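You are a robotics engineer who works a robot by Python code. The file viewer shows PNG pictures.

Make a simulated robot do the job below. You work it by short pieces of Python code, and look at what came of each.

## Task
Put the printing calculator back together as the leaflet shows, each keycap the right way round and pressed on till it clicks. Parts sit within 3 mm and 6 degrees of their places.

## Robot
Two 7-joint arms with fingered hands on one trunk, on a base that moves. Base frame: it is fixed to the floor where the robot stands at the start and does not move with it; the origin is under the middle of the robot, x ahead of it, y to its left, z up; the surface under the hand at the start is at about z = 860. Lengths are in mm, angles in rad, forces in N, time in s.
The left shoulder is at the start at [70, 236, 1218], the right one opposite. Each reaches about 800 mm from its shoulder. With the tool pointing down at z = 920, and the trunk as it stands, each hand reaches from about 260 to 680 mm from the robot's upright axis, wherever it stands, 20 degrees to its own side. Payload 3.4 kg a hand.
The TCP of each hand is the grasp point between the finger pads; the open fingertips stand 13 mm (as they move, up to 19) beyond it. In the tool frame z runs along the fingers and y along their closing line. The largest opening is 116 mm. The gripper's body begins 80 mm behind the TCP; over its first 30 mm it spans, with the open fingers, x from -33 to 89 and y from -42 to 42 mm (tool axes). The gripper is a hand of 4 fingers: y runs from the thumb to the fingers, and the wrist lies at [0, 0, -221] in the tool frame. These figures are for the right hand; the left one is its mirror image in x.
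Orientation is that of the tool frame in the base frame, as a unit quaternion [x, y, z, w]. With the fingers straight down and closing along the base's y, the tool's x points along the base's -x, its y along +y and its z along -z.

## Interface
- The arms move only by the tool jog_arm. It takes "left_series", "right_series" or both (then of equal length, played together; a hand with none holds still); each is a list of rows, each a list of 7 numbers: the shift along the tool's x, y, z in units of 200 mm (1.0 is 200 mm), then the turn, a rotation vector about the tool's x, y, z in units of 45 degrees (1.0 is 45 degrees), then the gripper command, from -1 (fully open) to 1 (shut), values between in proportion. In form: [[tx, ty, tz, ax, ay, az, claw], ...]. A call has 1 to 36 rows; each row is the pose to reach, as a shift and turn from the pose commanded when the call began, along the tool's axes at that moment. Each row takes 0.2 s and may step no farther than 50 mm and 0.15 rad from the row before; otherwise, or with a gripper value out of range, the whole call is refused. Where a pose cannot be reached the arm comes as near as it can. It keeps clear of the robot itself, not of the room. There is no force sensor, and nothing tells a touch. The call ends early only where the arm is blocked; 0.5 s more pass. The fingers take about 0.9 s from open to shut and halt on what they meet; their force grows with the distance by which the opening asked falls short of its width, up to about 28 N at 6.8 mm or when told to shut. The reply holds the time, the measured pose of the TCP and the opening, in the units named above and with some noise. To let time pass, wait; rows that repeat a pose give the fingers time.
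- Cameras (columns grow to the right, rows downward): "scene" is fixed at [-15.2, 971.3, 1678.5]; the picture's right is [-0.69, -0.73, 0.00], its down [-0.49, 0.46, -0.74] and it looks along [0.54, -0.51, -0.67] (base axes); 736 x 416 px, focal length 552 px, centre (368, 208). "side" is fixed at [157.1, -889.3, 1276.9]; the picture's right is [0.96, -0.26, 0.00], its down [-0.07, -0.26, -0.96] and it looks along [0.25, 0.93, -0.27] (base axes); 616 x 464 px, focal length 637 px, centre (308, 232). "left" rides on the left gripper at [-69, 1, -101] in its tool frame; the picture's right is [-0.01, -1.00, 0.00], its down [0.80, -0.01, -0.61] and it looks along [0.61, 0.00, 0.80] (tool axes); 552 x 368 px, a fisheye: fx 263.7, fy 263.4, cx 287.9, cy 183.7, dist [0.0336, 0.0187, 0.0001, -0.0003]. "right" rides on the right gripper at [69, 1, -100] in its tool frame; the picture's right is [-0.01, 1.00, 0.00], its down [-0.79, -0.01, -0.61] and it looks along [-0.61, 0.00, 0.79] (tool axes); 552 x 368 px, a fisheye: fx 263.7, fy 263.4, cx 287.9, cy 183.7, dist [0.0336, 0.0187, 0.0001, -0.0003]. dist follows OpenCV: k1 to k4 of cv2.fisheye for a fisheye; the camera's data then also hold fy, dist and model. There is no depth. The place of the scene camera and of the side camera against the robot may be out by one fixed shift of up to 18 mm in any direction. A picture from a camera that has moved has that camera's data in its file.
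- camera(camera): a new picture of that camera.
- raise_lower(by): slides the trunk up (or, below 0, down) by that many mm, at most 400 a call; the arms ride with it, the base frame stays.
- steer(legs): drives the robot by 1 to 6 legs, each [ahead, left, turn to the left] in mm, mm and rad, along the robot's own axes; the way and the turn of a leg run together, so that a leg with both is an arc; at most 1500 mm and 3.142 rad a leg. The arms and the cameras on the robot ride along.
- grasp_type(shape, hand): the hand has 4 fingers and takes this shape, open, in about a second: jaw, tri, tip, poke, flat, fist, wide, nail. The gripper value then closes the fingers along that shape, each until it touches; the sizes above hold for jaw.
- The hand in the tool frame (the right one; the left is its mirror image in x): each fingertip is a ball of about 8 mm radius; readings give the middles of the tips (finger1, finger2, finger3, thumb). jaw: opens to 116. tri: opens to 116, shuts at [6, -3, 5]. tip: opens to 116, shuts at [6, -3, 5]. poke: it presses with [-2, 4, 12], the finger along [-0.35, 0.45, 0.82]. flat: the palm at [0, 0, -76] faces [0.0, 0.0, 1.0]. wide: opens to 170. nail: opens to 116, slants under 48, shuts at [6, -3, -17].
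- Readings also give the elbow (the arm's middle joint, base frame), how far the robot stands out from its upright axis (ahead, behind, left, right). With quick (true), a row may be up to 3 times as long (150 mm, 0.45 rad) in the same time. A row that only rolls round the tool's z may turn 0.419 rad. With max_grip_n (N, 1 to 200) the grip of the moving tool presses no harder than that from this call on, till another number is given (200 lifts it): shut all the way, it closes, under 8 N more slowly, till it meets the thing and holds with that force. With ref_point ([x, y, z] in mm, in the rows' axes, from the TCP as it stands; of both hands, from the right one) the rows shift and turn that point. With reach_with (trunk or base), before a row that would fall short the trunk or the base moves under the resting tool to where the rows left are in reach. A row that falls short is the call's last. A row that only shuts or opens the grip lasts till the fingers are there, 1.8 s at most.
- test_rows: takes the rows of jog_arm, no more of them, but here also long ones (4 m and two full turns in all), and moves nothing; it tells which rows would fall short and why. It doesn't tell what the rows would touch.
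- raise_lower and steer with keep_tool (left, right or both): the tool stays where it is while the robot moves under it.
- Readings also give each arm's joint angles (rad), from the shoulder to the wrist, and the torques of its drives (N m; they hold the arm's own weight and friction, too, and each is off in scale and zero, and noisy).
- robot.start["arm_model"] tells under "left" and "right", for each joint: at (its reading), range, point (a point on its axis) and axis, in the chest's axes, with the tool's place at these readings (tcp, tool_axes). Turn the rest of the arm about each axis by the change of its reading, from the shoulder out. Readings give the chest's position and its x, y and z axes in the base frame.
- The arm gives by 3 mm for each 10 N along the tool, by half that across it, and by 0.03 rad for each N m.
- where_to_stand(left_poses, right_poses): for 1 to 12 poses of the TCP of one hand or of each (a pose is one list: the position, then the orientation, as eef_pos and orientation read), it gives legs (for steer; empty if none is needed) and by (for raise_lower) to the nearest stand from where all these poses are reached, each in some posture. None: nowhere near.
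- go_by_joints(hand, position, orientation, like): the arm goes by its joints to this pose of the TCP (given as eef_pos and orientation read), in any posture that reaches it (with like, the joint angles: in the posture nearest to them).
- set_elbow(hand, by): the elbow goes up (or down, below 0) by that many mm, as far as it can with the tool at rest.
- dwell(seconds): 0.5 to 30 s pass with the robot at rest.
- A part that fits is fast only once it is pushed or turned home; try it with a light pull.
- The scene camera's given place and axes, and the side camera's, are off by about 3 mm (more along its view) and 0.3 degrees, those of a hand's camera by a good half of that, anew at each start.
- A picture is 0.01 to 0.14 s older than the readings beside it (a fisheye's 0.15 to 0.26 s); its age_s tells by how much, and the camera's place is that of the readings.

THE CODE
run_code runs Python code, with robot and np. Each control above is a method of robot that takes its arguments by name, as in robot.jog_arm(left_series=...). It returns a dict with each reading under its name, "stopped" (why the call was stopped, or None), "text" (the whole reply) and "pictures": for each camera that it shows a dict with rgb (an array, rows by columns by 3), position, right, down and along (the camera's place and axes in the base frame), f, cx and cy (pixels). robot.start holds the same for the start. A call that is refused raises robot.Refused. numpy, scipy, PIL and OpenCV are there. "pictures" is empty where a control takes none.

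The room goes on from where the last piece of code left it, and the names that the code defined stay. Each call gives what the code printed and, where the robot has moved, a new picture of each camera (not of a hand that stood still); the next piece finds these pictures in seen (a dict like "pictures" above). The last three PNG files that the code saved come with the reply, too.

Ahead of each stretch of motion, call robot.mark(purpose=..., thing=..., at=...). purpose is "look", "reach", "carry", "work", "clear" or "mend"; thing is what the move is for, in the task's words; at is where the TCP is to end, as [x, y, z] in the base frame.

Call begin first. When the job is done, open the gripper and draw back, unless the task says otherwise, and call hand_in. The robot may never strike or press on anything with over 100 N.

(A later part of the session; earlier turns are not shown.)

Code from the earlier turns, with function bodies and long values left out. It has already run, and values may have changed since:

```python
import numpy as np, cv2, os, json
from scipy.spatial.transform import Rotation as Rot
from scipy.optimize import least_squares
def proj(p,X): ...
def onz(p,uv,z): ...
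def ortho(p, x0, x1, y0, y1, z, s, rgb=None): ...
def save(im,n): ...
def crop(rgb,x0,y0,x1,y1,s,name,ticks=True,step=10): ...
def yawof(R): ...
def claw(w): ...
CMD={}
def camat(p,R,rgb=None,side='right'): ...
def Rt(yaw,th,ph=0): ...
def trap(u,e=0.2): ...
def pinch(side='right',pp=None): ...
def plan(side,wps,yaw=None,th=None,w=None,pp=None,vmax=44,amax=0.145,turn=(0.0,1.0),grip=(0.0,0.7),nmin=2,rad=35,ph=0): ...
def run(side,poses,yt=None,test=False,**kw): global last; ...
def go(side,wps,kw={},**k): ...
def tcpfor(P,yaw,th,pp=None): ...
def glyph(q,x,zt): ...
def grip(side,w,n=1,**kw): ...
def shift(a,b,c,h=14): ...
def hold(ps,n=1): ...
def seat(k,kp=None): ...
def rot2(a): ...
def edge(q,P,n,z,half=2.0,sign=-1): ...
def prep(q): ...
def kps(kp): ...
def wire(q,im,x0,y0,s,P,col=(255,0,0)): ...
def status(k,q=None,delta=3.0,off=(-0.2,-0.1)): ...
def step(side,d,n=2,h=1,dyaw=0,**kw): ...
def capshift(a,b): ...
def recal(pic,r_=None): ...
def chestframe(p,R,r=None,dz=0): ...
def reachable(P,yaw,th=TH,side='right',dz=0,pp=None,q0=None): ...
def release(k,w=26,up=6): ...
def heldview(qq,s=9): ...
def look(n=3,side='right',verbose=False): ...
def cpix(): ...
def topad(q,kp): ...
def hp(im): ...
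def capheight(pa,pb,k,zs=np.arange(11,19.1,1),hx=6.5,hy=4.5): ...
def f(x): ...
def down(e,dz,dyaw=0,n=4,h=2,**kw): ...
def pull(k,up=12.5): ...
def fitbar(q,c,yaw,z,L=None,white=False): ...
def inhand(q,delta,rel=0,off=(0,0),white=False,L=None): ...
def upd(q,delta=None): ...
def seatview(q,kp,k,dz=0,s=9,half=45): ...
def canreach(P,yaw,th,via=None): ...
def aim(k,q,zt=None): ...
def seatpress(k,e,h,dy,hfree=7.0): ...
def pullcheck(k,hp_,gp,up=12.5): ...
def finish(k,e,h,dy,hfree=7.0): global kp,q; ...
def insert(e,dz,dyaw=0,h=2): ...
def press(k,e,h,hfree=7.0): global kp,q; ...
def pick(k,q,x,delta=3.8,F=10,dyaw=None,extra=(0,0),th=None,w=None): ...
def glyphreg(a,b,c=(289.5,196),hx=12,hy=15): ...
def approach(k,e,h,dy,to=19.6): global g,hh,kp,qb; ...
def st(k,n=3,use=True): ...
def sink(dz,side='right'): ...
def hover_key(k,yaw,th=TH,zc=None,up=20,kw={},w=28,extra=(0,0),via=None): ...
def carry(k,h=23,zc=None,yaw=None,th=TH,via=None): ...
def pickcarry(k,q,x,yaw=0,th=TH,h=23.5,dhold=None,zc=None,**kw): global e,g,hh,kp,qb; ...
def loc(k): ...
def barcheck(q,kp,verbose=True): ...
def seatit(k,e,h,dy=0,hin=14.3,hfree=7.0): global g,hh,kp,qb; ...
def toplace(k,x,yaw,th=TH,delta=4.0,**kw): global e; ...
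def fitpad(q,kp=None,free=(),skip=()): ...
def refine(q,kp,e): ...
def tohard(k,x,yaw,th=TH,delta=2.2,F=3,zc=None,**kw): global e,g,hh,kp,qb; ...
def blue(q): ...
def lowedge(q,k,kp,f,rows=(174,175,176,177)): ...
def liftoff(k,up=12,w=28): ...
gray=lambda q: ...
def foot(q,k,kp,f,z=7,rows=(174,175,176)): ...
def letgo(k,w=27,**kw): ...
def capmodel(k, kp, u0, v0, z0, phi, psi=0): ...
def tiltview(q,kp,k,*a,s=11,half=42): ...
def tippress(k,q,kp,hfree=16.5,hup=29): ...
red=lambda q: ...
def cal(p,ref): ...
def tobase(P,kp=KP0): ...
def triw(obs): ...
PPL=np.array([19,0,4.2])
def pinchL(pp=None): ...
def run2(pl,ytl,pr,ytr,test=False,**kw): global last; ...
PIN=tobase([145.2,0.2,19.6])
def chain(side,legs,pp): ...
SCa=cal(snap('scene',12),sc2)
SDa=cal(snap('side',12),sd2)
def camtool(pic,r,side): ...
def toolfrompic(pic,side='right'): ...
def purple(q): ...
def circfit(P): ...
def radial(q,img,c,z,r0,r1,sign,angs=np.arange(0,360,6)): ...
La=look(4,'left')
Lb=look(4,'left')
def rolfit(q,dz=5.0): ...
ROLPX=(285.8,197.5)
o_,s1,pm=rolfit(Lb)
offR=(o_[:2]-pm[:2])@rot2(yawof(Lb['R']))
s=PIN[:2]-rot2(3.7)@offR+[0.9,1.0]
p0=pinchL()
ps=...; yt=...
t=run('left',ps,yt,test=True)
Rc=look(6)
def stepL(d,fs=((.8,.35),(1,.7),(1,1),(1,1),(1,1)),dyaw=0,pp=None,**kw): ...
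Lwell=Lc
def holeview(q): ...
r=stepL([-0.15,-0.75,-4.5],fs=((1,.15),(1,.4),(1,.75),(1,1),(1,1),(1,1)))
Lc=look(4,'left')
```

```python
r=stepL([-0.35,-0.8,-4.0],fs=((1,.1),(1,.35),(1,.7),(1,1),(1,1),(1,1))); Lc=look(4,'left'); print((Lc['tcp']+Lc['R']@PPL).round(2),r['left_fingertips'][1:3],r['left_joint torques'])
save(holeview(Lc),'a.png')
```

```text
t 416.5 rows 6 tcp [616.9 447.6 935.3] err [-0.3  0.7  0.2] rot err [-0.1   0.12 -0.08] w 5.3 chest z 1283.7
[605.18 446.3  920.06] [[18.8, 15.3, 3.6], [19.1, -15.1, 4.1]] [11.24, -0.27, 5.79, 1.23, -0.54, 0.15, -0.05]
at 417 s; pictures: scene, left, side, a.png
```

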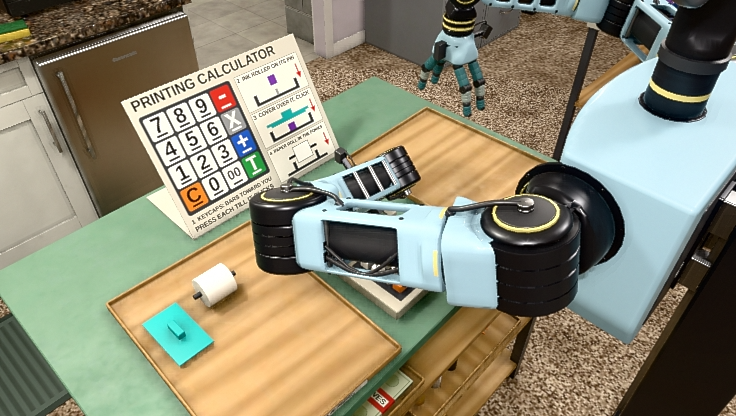

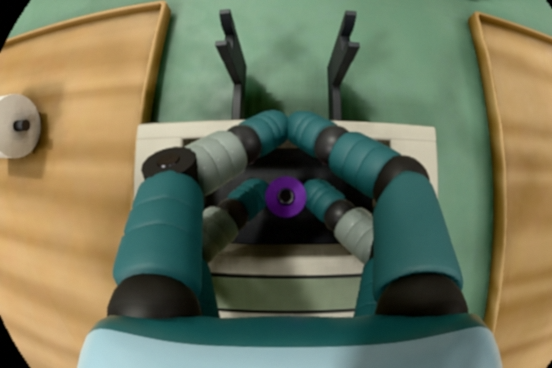

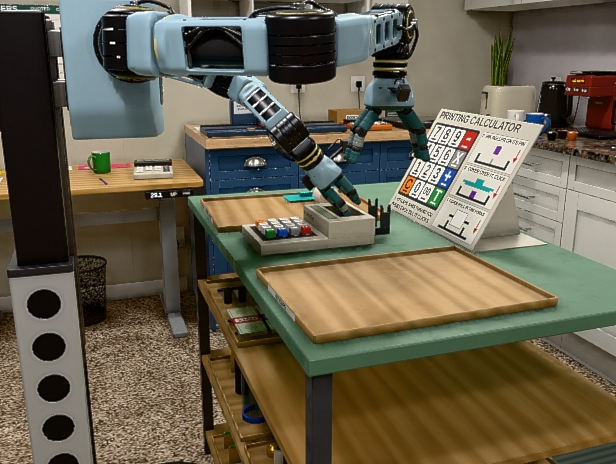

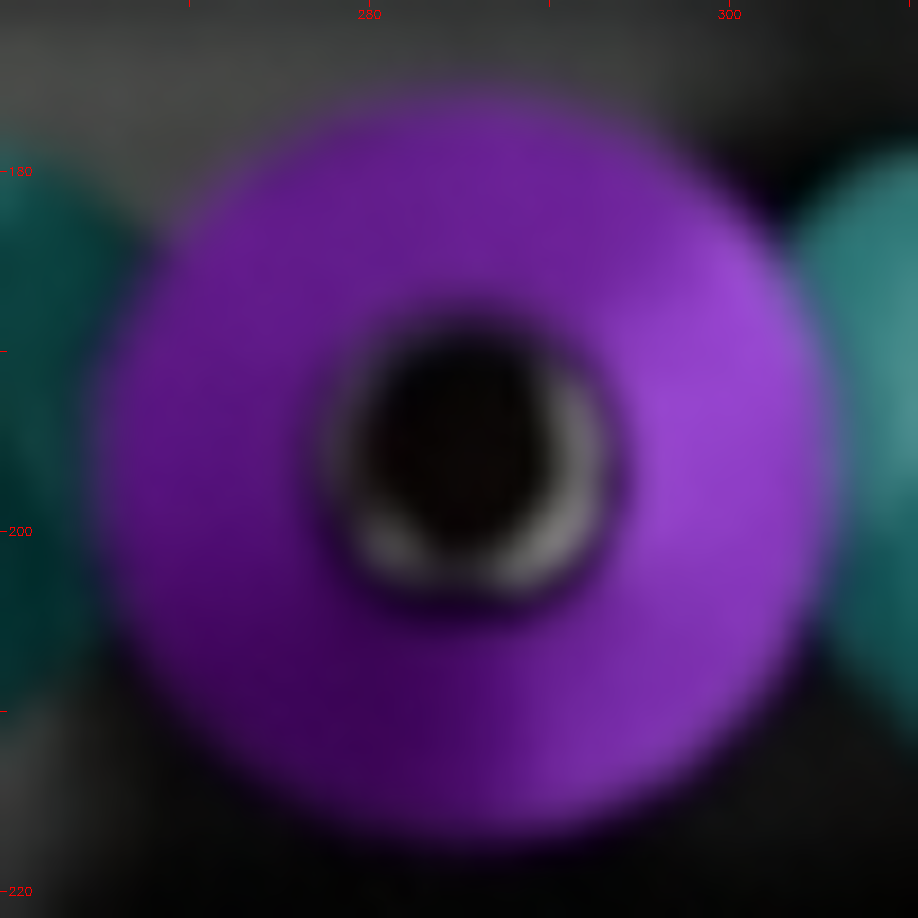

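```python
robot.mark(purpose='work',thing='ink roller',at=[round(float(v),1) for v in CMD['left']['p']-[0,0,11.3]])
r=stepL([0,0,-11.3],fs=((1,.3),(1,.6),(1,.85),(1,1),(1,1),(1,1))); Ld=look(4,'left'); print((Ld['tcp']+Ld['R']@PPL).round(2),pinchL().round(2),r['left_fingertips'],r['left_joint torques'])
def rolsize(q):
    pm=q['tcp']+q['R']@PPL; z=pm[2]+5; c0=onz(q,ROLPX,z)[0]; a=q['rgb']
    o_,s1=radial(q,purple(q),c0,z,8.3,12,-1); return np.r_[(o_[:2]-pm[:2])@rot2(yawof(q['R'])),o_[2],s1].round(2)
print(rolsize(Lb),rolsize(Lwell),rolsize(Lc),rolsize(Ld))
save(holeview(Ld),'a.png')
```

```text
t 417.8 rows 6 tcp [617.  446.1 924.7] err [-0.2 -0.8  0.9] rot err [-0.1  -0.03 -0.08] w 5.7 chest z 1283.8
[605.38 445.36 909.2 ] [605.36 446.09 908.4 ] [[-19.0, 6.1, 4.1], [18.8, 15.3, 3.6], [19.1, -15.1, 4.1], [-18.9, -6.8, 3.8]] [9.24, -0.52, 4.4, 1.94, 0.04, 0.02, -0.02]
[-1.49  0.91 10.44  0.26] [-0.74  1.1  10.71  0.35] [-0.69  1.14 10.82  0.24] [-0.68  1.09 10.93  0.28]
at 418 s; pictures: scene, left, side, a.png
```

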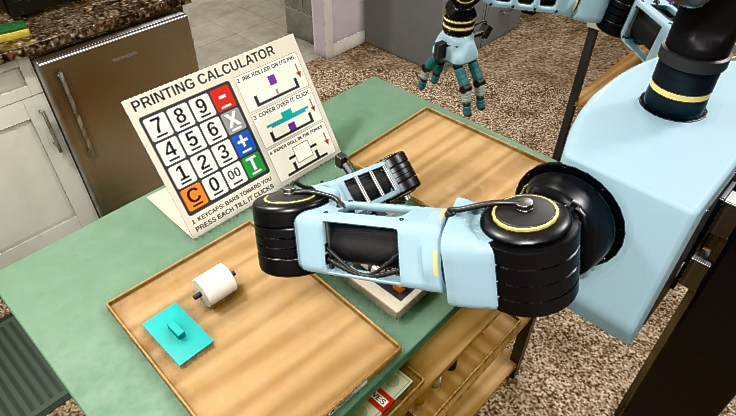

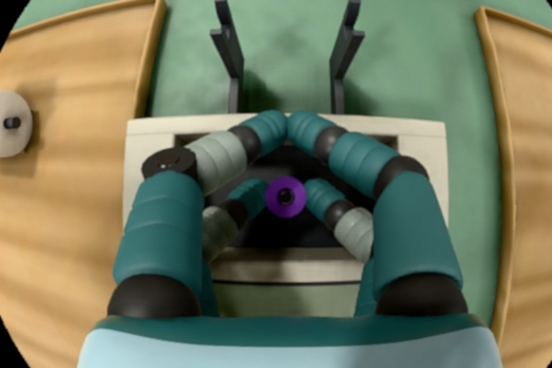

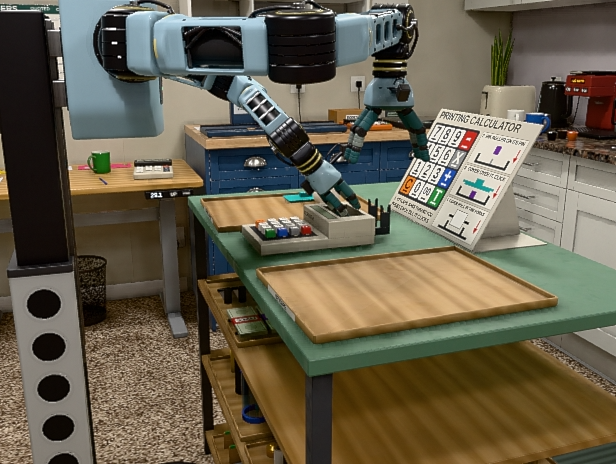

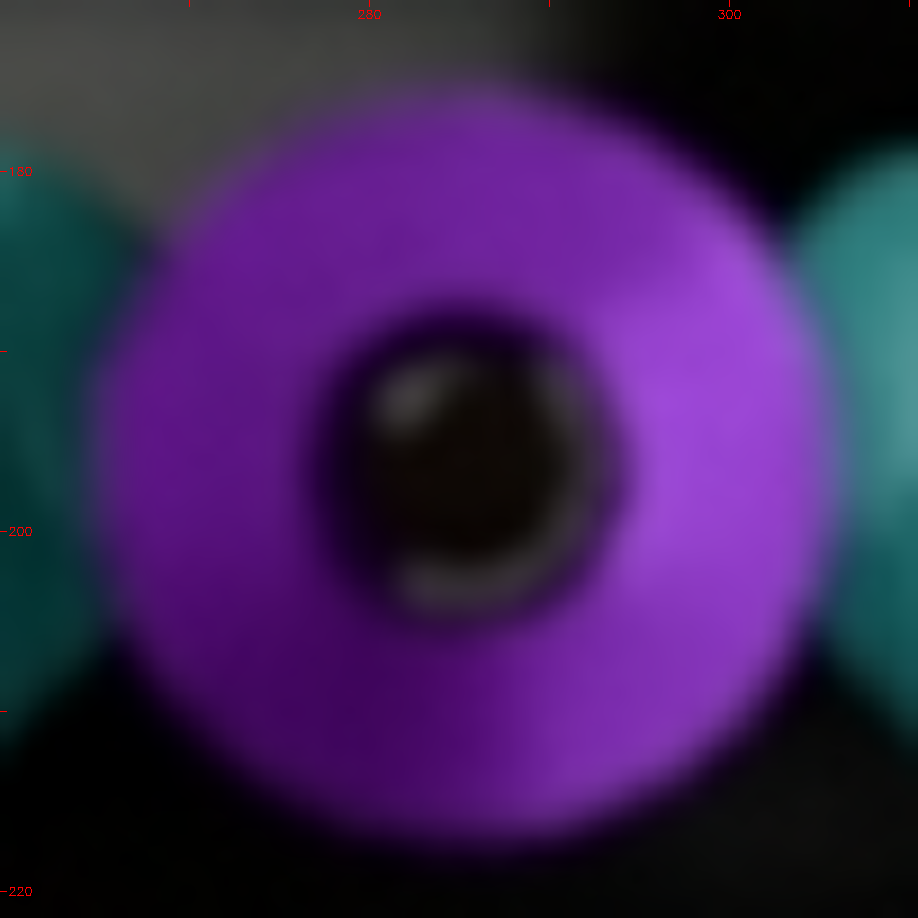

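```python
c=CMD['left']; p0=pinchL(); R=Rt(c['yaw'],-42)
r=run('left',[(p0-[0,0,z]-R@PPL,R,1.0) for z in(0,1.2,2.2,2.2,2.2)],(c['yaw'],-42),max_grip_n=9); print(r['left_fingertips'],r['left_joint torques'])
Le=look(4,'left'); print('pressed',(Le['tcp']+Le['R']@PPL).round(2),rolsize(Le))
r=stepL([0,0,9.5],fs=((1,.3),(1,.6),(1,1),(1,1),(1,1)),max_grip_n=2); print(r['left_fingertips'],r['left_joint torques'])
Lf=look(4,'left'); print('pulled',(Lf['tcp']+Lf['R']@PPL).round(2),rolsize(Lf))
save(np.hstack([crop(np.clip(q_['rgb']*1.5,0,255),255,166,316,227,10,None) for q_ in(Le,Lf)]),'a.png')
```

```text
t 418.9 rows 5 tcp [615.9 446.9 924.6] err [-0.7  0.1  2.6] rot err [0.25 0.02 0.45] w 6.3 chest z 1283.5
[[-18.9, 6.4, 3.1], [19.3, 15.0, 3.6], [19.0, -14.0, 4.2], [-19.3, -5.2, 3.4]] [9.67, 0.17, 4.82, 1.18, -0.08, 0.07, -0.06]
pressed [605.64 445.93 908.74] [-1.21  1.13 10.86  0.36]
t 420.5 rows 5 tcp [616.6 447.2 931.4] err [-0.   0.4 -0.1] rot err [0.17 0.28 0.3 ] w 5.4 chest z 1283.8
[[-18.5, 7.1, 3.5], [19.2, 16.7, 4.5], [18.6, -13.7, 3.8], [-18.7, -6.5, 4.3]] [11.39, -0.03, 5.78, 1.3, -0.57, 0.2, -0.08]
pulled [605.55 446.86 916.46] [-0.6   1.12 10.87  0.23]
at 421 s; pictures: scene, left, side, a.png
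```

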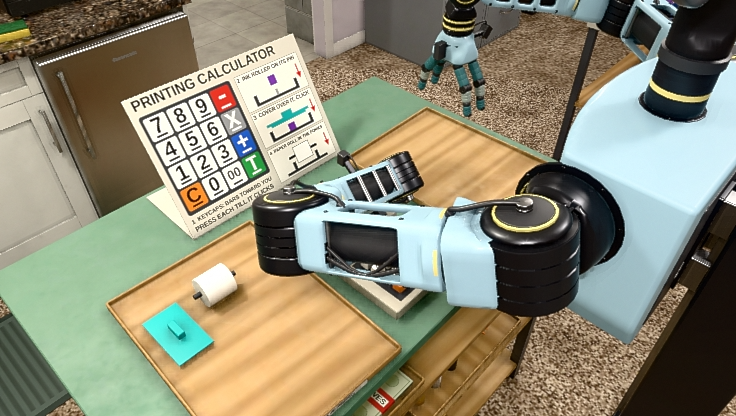

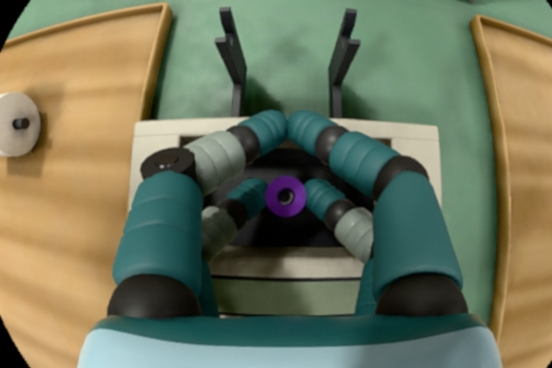

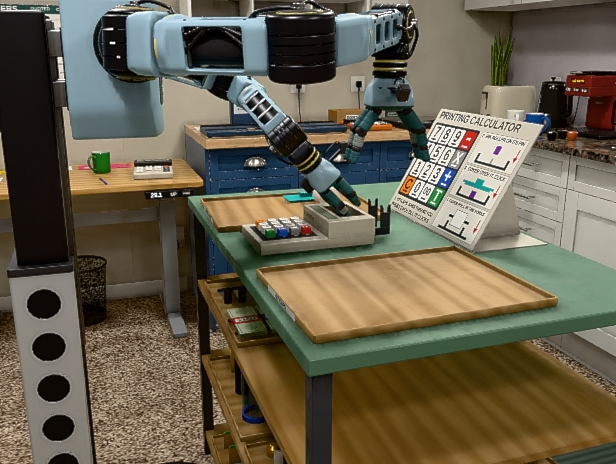

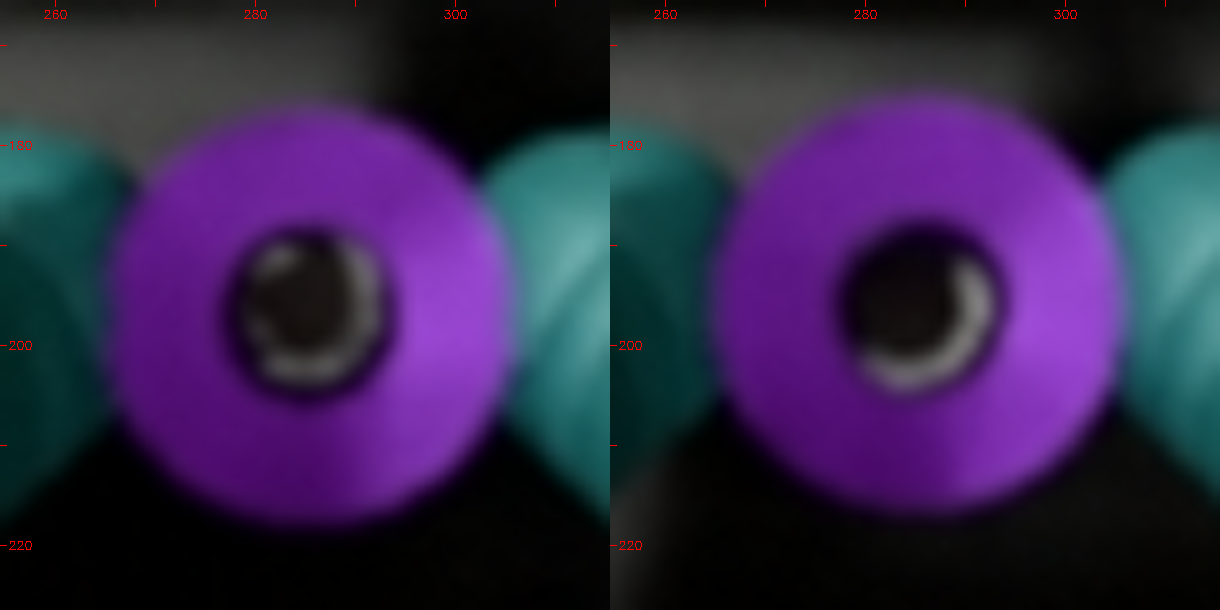

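```python
c=CMD['left']; p0=pinchL(); R=Rt(c['yaw'],-41)
robot.mark(purpose='work',thing='ink roller',at=[round(float(v),1) for v in p0-[0,0,11.5]-R@PPL])
r=run('left',[(p0-[0,0,z]-R@PPL,R,1.0) for z in(3,6.5,9.5,11.5,11.5,11.5)],(c['yaw'],-41),max_grip_n=12); print(r['left_fingertips'],r['left_joint torques'])
Le=look(4,'left'); print('pressed',(Le['tcp']+Le['R']@PPL).round(2),rolsize(Le))
p0=pinchL(); robot.mark(purpose='clear',thing='ink roller',at=[round(float(v),1) for v in p0+[0,0,50]-R@PPL])
r=run('left',[(p0+[0,0,z]-R@PPL,R,cl) for z,cl in((3.5,1.0),(3.5,claw(30)),(10,claw(30)),(25,claw(30)),(42,claw(30)),(50,claw(30)),(50,claw(30)))],max_grip_n=10)
Lf=look(4,'left'); print((Lf['tcp']+Lf['R']@PPL).round(2),r['left_fingertips'])
Rc=look(6)
save(np.hstack([crop(np.clip(q_['rgb']*1.5,0,255),255,166,316,227,10,None) for q_ in(Le,Lf)]),'a.png'); save(crop(np.clip(Rc['rgb']*1.3,0,255),260,215,330,285,12,None),'b.png')
```

```text
t 421.9 rows 6 tcp [619.2 446.4 923.8] err [ 2.3 -0.4  4. ] rot err [ 0.3  -0.36  0.44] w 6.1 chest z 1283.0
[[-19.2, 4.6, 2.7], [19.2, 15.1, 2.5], [18.9, -14.0, 3.8], [-19.4, -4.8, 3.1]] [7.44, -0.11, 3.06, 1.56, 0.73, -0.26, 0.0]
pressed [606.87 445.89 907.98] [-1.1   1.36 10.84  0.4 ]
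t 424.2 rows 7 tcp [618.7 445.4 969.8] err [ 1.8 -1.4 -0. ] rot err [0.28 0.11 0.45] w 31.2 chest z 1283.8
[607.13 445.4  953.87] [[-19.3, 23.7, 3.8], [19.0, 24.2, 5.2], [19.1, -23.8, 4.9], [-18.5, -23.4, 4.5]]
at 424 s; pictures: scene, left, side, a.png, b.png
```

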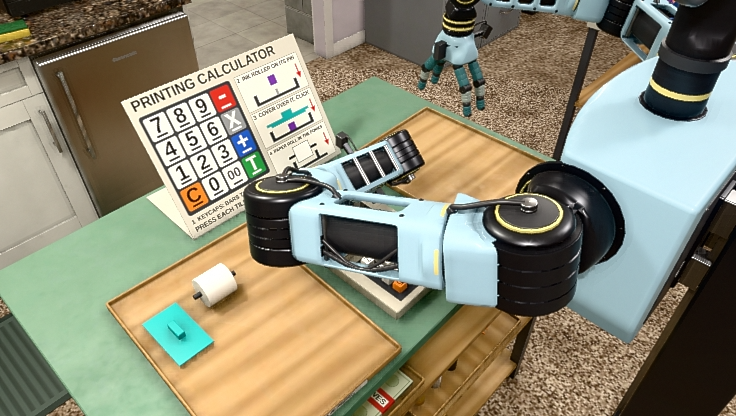

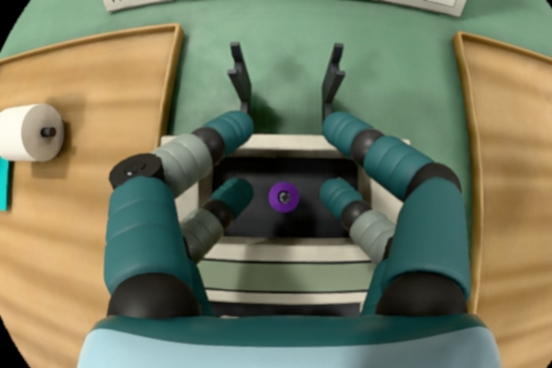

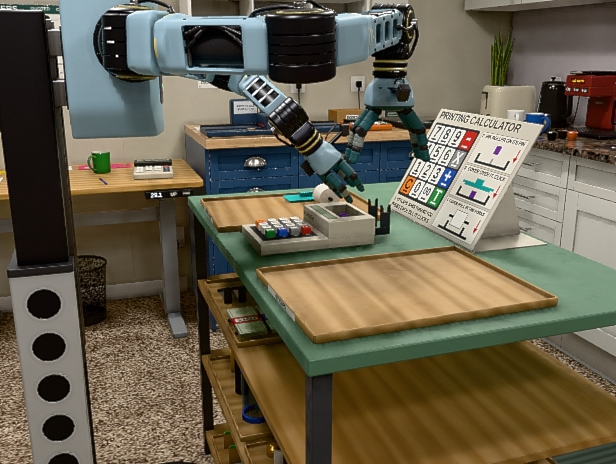

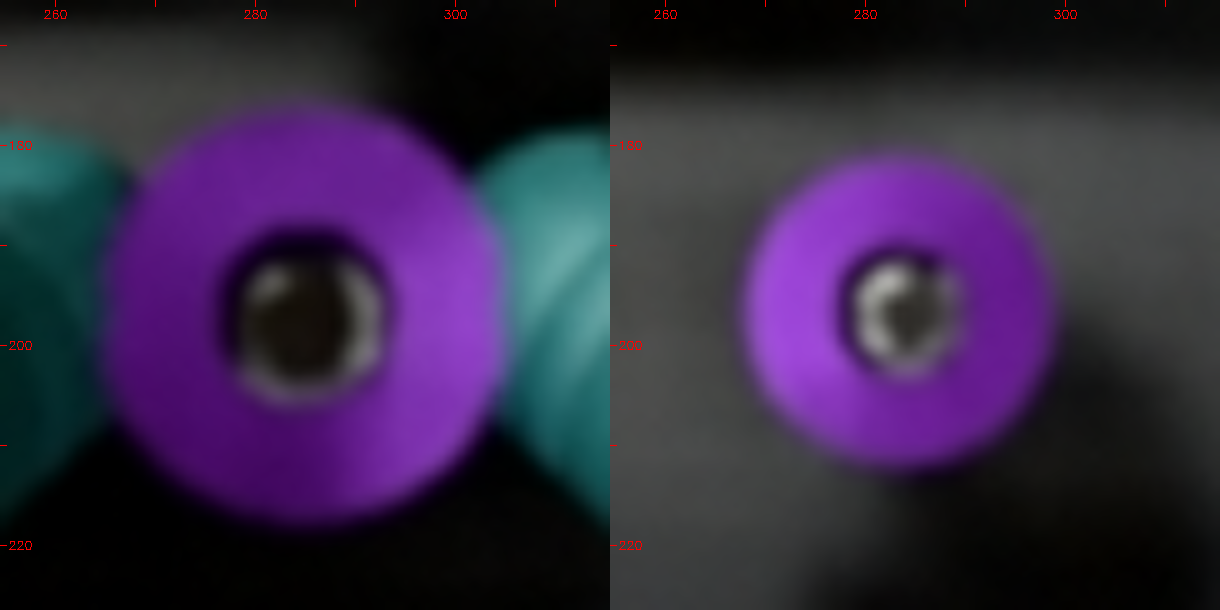

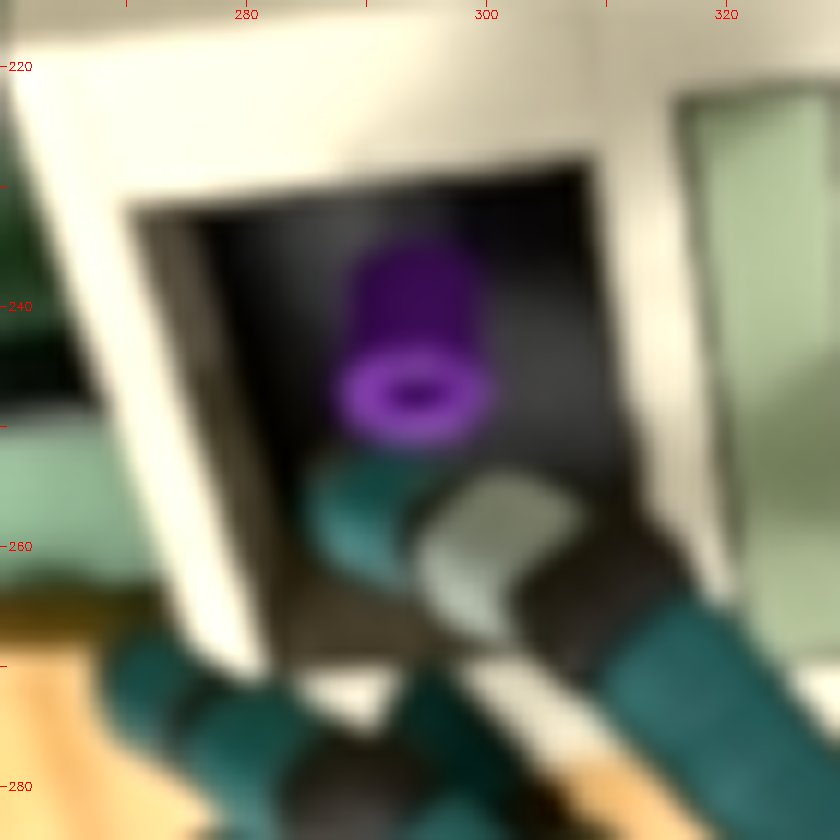

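```python
print('roller foot/top expected',proj(Rc,[PIN[0],PIN[1]-10,895.3]).round(1),proj(Rc,[PIN[0],PIN[1],916]).round(1),'pin top',proj(Rc,PIN).round(1))
save(np.hstack([crop(La['rgb'],30,0,120,110,7,None),crop(Lb['rgb'],15,0,105,110,7,None)]),'a.png')
save(crop(SCa['rgb'],138,255,242,372,9,None),'b.png')
save(crop(SDa['rgb'],278,178,346,210,16,None),'c.png')
```

```text
roller foot/top expected [[294.5 235.4]] [[295.1 248.6]] pin top [[295.1 245.9]]
at 424 s; pictures: a.png, b.png, c.png
```

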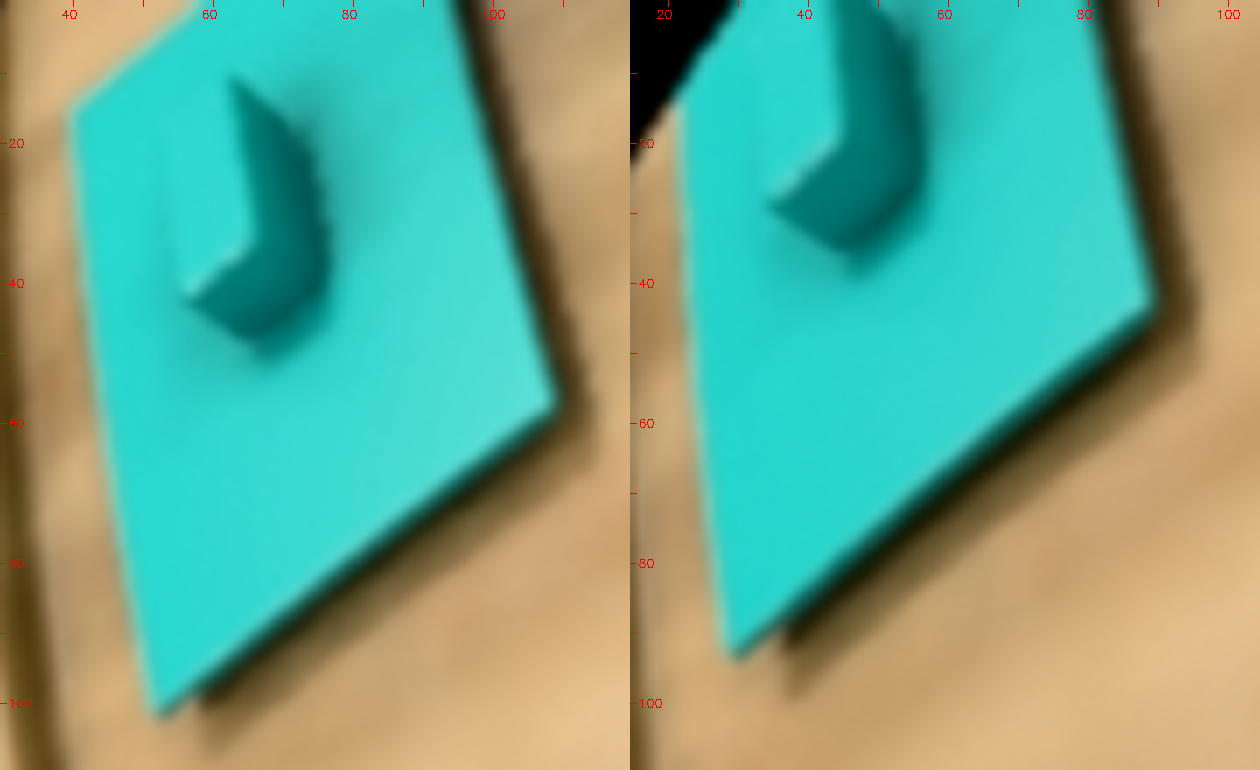

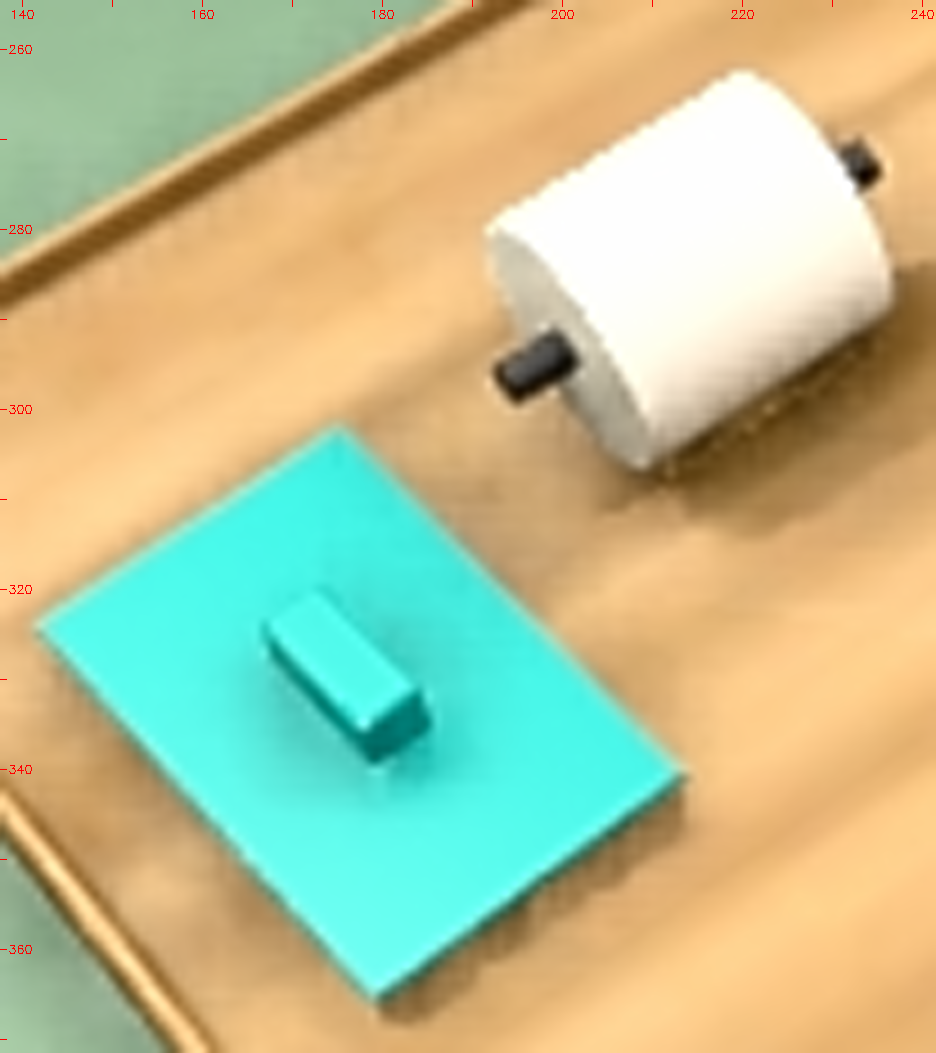

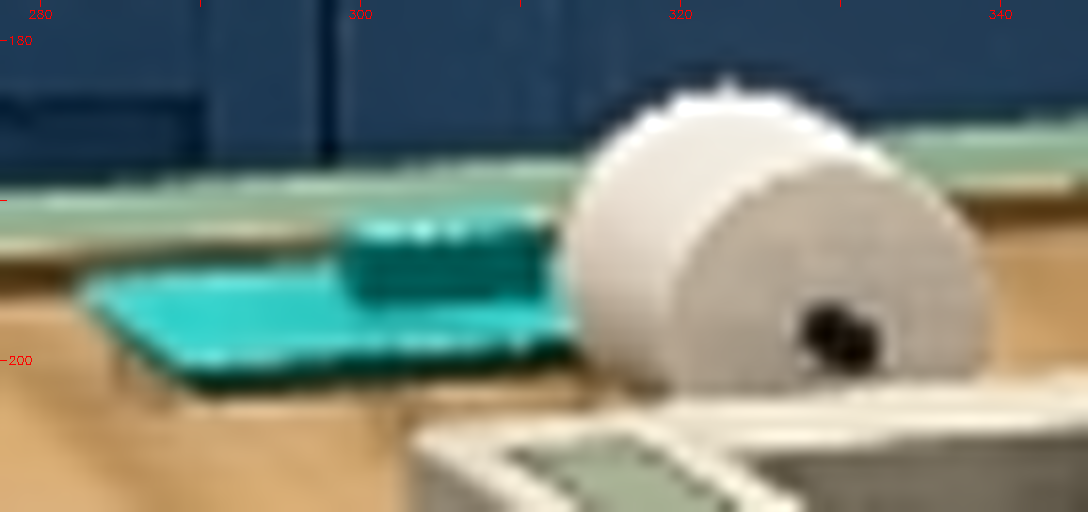

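```python
obs=dict(A=[(La,(51.5,101.3)),(Lb,(29.3,93.3)),(SCa,(179.2,365.3)),(SDa,(282,195))],
B=[(La,(109.3,56.8)),(Lb,(89.7,42.2)),(SCa,(213.8,340.3)),(SDa,(289.3,200.5))],
C=[(La,(39.5,15.5)),(SCa,(141.3,324))],
hNL=[(La,(55.7,42)),(Lb,(34,28.7)),(SCa,(177.7,335.4))],hNR=[(La,(66,34)),(Lb,(45,19.3)),(SCa,(184,330.8)),(SDa,(299.3,192.6))],
hFR=[(La,(62,9.5)),(SCa,(173,320)),(SDa,(311.6,191.8))],bNL=[(La,(66.5,49)),(SCa,(179,339.6))],bNR=[(La,(76.5,41)),(SCa,(185.4,335)),(SDa,(299.5,196.8))],
axR=[(SCa,(234,272.4)),(SDa,(330.7,199)),(Lf,(52,132.5))])
CV={}
for k,v in obs.items():
    X,r_=triw(v); CV[k]=X; print(k,X.round(1),r_)
for z in (872,874): print(z,onz(SCa,[(179.2,365.3),(213.8,340.3),(141.3,324),(175.3,301.6)],z).round(1).tolist())
print(onz(SCa,[(177.7,335.4),(184,330.8),(173,320),(166.5,324.3)],886).round(1).tolist())
print(onz(SCa,[(193.6,297)],CV['axR'][2]).round(1))
```

```text
A [553.7 847.3 878.6] [ 0.3  1.1 -0.4 -1.1  0.   0.2  0.1  0.2]
B [558.1 780.4 877.8] [ 0.2  0.7  0.  -0.7 -0.3  0.1 -0.2 -0.1]
C [672.7 854.5 879. ] [-0.  -0.1  0.   0.1]
hNL [597.2 822.7 892.4] [-0.   0.9  0.1 -0.9 -0.1  0.2]
hNR [597.3 810.2 892.5] [ 0.   0.8 -0.1 -0.7  0.2  0.5  0.8 -0.4]
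hFR [632.4 812.2 892.7] [ 0.2  0.4 -0.1 -0.4  0.2 -0.5]
bNL [598.9 822.6 878. ] [-0.1 -0.2  0.1  0.4]
bNR [598.1 809.6 879.3] [-0.3  0.   0.6  0.4  0.9 -0. ]
axR [647.9 678.9 900.1] [-0.9 -0.4  0.4 -0.7  0.5  0.7]
872 [[558.9, 846.1, 872.0], [562.3, 778.5, 872.0], [679.2, 853.4, 872.0], [683.3, 785.2, 872.0]]
874 [[557.4, 846.4, 874.0], [560.9, 779.0, 874.0], [677.4, 853.7, 874.0], [681.5, 785.6, 874.0]]
[[602.6, 821.2, 886.0], [603.7, 808.7, 886.0], [637.1, 811.3, 886.0], [636.5, 824.0, 886.0]]
[[645.6 762.7 900.1]]
at 424 s; pictures: none, as the robot has not moved
```

```python
PM=np.array([0,0,4.5]); COV=np.array([615.3,817.3,887.3])
p0=pinchL(PM); print(p0)
ps,yt=plan('left',[[p0[0]-5,p0[1]+60,978],[COV[0],COV[1]-6,968],COV+[0,0,32]],yaw=3.6,th=0,w=28,pp=PM,turn=(0.03,0.85),vmax=40,rad=40)
t=run('left',ps+[(COV-ps[-1][1]@PM,ps[-1][1],ps[-1][2])],yt,test=True); print(len(ps),t[:200]); assert 'every row is in reach' in t
robot.mark(purpose='reach',thing='cover',at=[round(float(v),1) for v in COV-Rt(3.6,0)@PM])
r=run('left',ps,yt); r=sink(9,'left'); print(r['left_fingertips'],r['left_joint angles'])
Lg=look(4,'left'); save(crop(Lg['rgb'],160,0,420,300,3,None),'a.png')
```

```text
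[619.86509784 447.02795735 966.43870868]
14 every row is in reach
t 428.4 rows 14 tcp [613.  817.7 922.8] err [-2.3  0.4 -1. ] rot err [-0.11 -0.   -0.05] w 28.2 chest z 1289.0
t 429.4 rows 5 tcp [613.1 818.4 914.2] err [-2.2  1.1 -0.6] rot err [-0.11 -0.   -0.05] w 28.2 chest z 1289.0
[[-18.8, 22.1, 4.0], [19.7, 22.0, 5.8], [19.5, -21.6, 4.9], [-17.8, -21.8, 4.8]] [1.337, 0.86, -1.705, 0.962, -1.517, 1.223, -1.459]
at 429 s; pictures: scene, left, side, a.png
```

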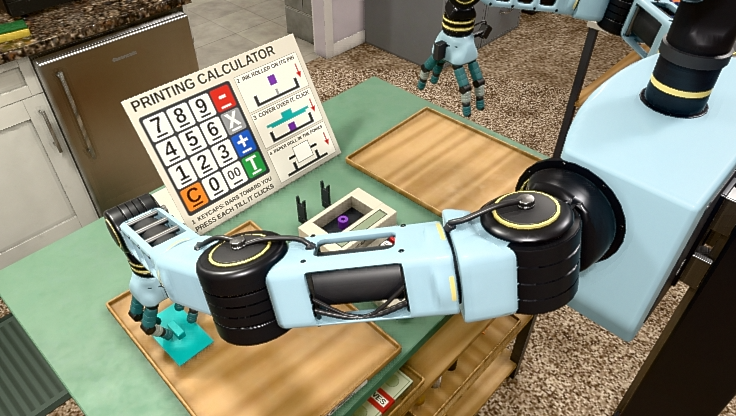

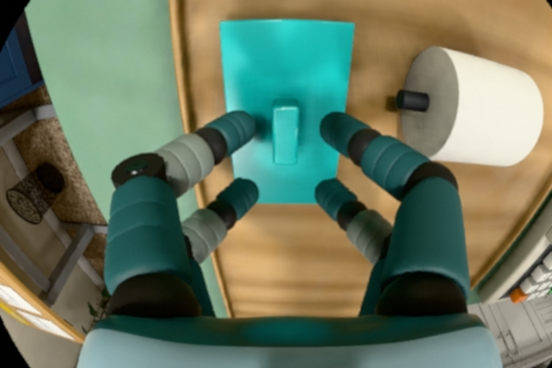

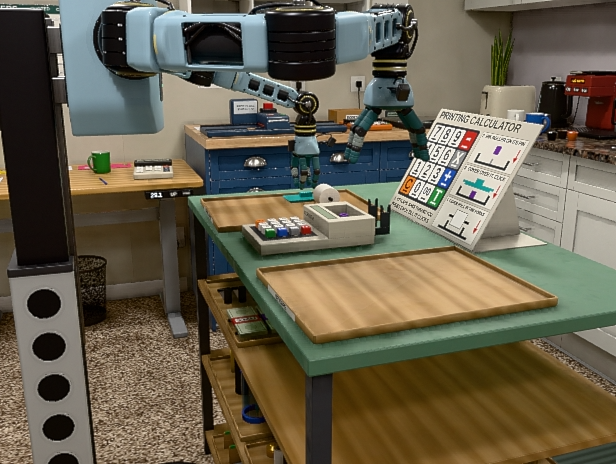

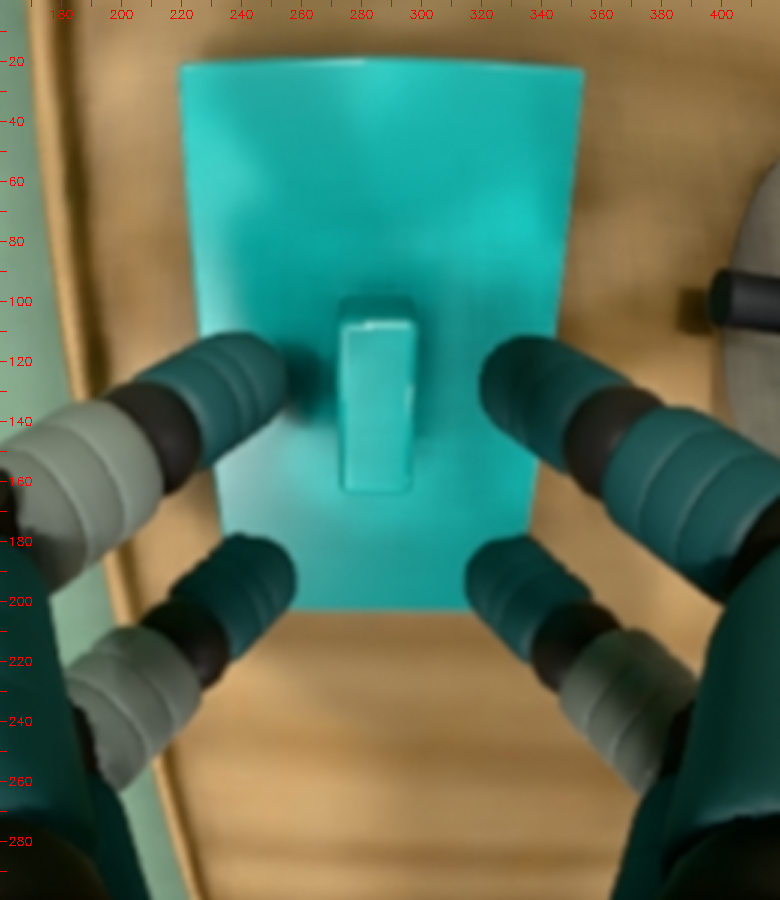

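```python
def teal(q): a=q['rgb']; return a[...,2]-a[...,0]
def edgepts(q,img,c,yaw,z,segs,rng=3.0,sm=4):
    """segs: (axis, offset, list of along-positions, sign); axis 0: edge at x=offset, 1: edge at y=offset. Returns measured offsets and pixels."""
    R=rot2(yaw); rs=np.arange(-rng,rng+.01,0.05); out=[]; img=img.astype(np.float32)
    for ax,o,ts,sg in segs:
        for t in ts:
            v=0
            for dt in(-1,0,1):
                L=np.c_[o+rs,np.full(len(rs),t+dt)] if ax==0 else np.c_[np.full(len(rs),t+dt),o+rs]
                uv=proj(q,np.c_[L@R.T+c[:2],np.full(len(rs),z)]).astype(np.float32); v=v+cv2.remap(img,uv[None,:,0],uv[None,:,1],cv2.INTER_CUBIC)[0]
                if dt==0: uv0=uv
            g_=np.gradient(cv2.GaussianBlur(v[None]/3,(0,0),sm,borderType=cv2.BORDER_REPLICATE)[0])*sg; i=g_[5:-5].argmax()+5
            w=np.clip(g_-0.5*g_[i],0,None); w[:max(i-25,0)]=0; w[i+25:]=0; ii=(w*np.arange(len(rs))).sum()/max(w.sum(),1e-9)
            out.append((ax,o,t,o+np.interp(ii,np.arange(len(rs)),rs),g_[i]*20,np.interp(ii,np.arange(len(rs)),uv0[:,0]),np.interp(ii,np.arange(len(rs)),uv0[:,1])))
    return np.array(out)
def rectfit(q,E,c,yaw,z,L=None,W=None,freez=False):
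    def f(x):
        X=(onz(q,E[:,5:7],x[5] if freez else z)[:,:2]-x[:2])@rot2(x[2]); l=x[3] if L is None else L; w=x[4] if W is None else W
        return np.r_[np.where(E[:,0]==0,X[:,0]-np.sign(E[:,1])*l/2,X[:,1]-np.sign(E[:,1])*w/2),1e-3*(x[3:]-[119,67.5,z])]
    o=least_squares(f,[c[0],c[1],yaw,119,67.5,z],loss='cauchy',f_scale=0.2); return o.x,np.median(np.abs(f(o.x)[:-3]))
c0=COV[:2].copy()
for it in range(2):
    E=edgepts(Lg,teal(Lg),c0,3.6,878.3,[(0,59.5,range(-28,29,4),-1),(0,-59.5,range(-14,15,4),1),(1,33.8,list(range(14,56,4))+[-30,-34,-38],-1),(1,-33.8,list(range(14,56,4))+[-30,-34,-38],1)],rng=4)
    x,rm=rectfit(Lg,E,c0,3.6,878.3); c0=x[:2]; print(x.round(2),rm)
xc=x
H=onz(Lg,[(285.5,107),(285,163.5),(273,135),(297.3,135)],892.5); print(((H[:,:2]-x[:2])@rot2(x[2])).round(2))
H=onz(Lg,[(285.5,98.5)],878.3); print(((H[:,:2]-x[:2])@rot2(x[2])).round(2))
pm=Lg['tcp']+Lg['R']@PM; print('mid',pm.round(2),yawof(Lg['R']))
im=np.clip(ortho(Lg,545,690,770,865,878.3,7),0,255).astype(np.uint8); save(im,'a.png')
```

```text
[617.98 820.34   3.21 117.71  66.39 878.3 ] 0.0465484087942869
[618.49 820.49   3.12 116.66  66.21 878.3 ] 0.03742787219476895
[[ 16.7   -0.27]
 [-16.51  -0.43]
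 [  1.09   6.01]
 [  1.3   -6.59]]
[[16.27 -0.17]]
mid [612.61 818.21 909.9 ] 3.5994220532732366
at 429 s; pictures: a.png
```

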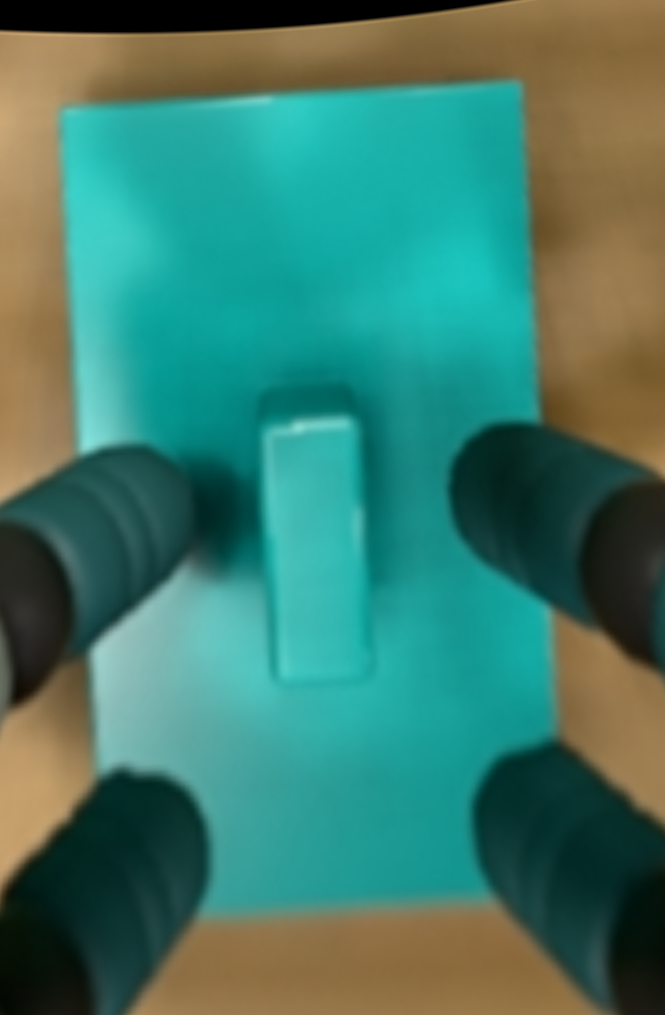

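```python
x1,_=rectfit(Lg,E,c0,3.6,876.5); print(x1.round(2)); Eg=E
d=np.r_[x1[:2]-pm[:2],886.3-pm[2]]
r=stepL(d,fs=((.5,.2),(.9,.5),(1,.8),(1,1),(1,1),(1,1)),dyaw=-0.45,pp=PM); print(r['left_fingertips'],r['left_joint torques'])
Lh=look(4,'left'); pm=Lh['tcp']+Lh['R']@PM; print('mid',pm.round(2),yawof(Lh['R']))
def coverfit(q,c0,yaw,z,far=True):
    for it in range(3):
        E=edgepts(q,teal(q),c0,yaw,z,[(0,59.2,range(-28,29,4),-1),(1,33.6,list(range(30,56,3)),-1),(1,-33.6,list(range(30,56,3)),1)]+([(0,-59.2,range(-12,13,4),1)] if far else []),rng=4.5)
        x,rm=rectfit(q,E,c0,yaw,z); c0,yaw=x[:2],x[2]
    return x,rm,E
x2,rm,Eh=coverfit(Lh,x1[:2],3.1,876.5); print(x2.round(2),rm)
for z in(872,874,876,878): print(z,rectfit(Lg,Eg,c0,3.1,z)[0].round(2),rectfit(Lh,Eh,c0,3.1,z)[0].round(2))
save(crop(Lh['rgb'],190,0,390,260,4,None),'a.png')
```

```text
[617.66 820.45   3.11 118.2   67.08 876.5 ]
t 430.8 rows 6 tcp [619.3 817.8 892.5] err [-1.  -1.7  1.3] rot err [-0.11 -0.    0.4 ] w 28.2 chest z 1289.0
[[-18.8, 22.1, 4.0], [19.7, 22.0, 5.8], [19.5, -21.6, 4.9], [-17.8, -21.8, 4.8]] [12.18, 2.01, 4.32, -0.77, 0.09, -0.02, -0.07]
mid [619.19 818.79 887.97] 3.5760277327431087
[618.5  819.78   3.24 118.79  67.18 876.5 ] 0.0436773439972562
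872 [615.59 820.35   3.11 122.03  69.25 872.  ] [615.82 819.61   3.24 123.36  69.77 872.  ]
874 [616.51 820.4    3.11 120.32  68.29 874.  ] [617.01 819.69   3.24 121.33  68.62 874.  ]
876 [617.43 820.44   3.11 118.62  67.32 876.  ] [618.21 819.76   3.24 119.3   67.47 876.  ]
878 [618.35 820.48   3.12 116.92  66.36 878.  ] [619.4  819.83   3.24 117.26  66.32 878.  ]
at 431 s; pictures: scene, left, side, a.png
```

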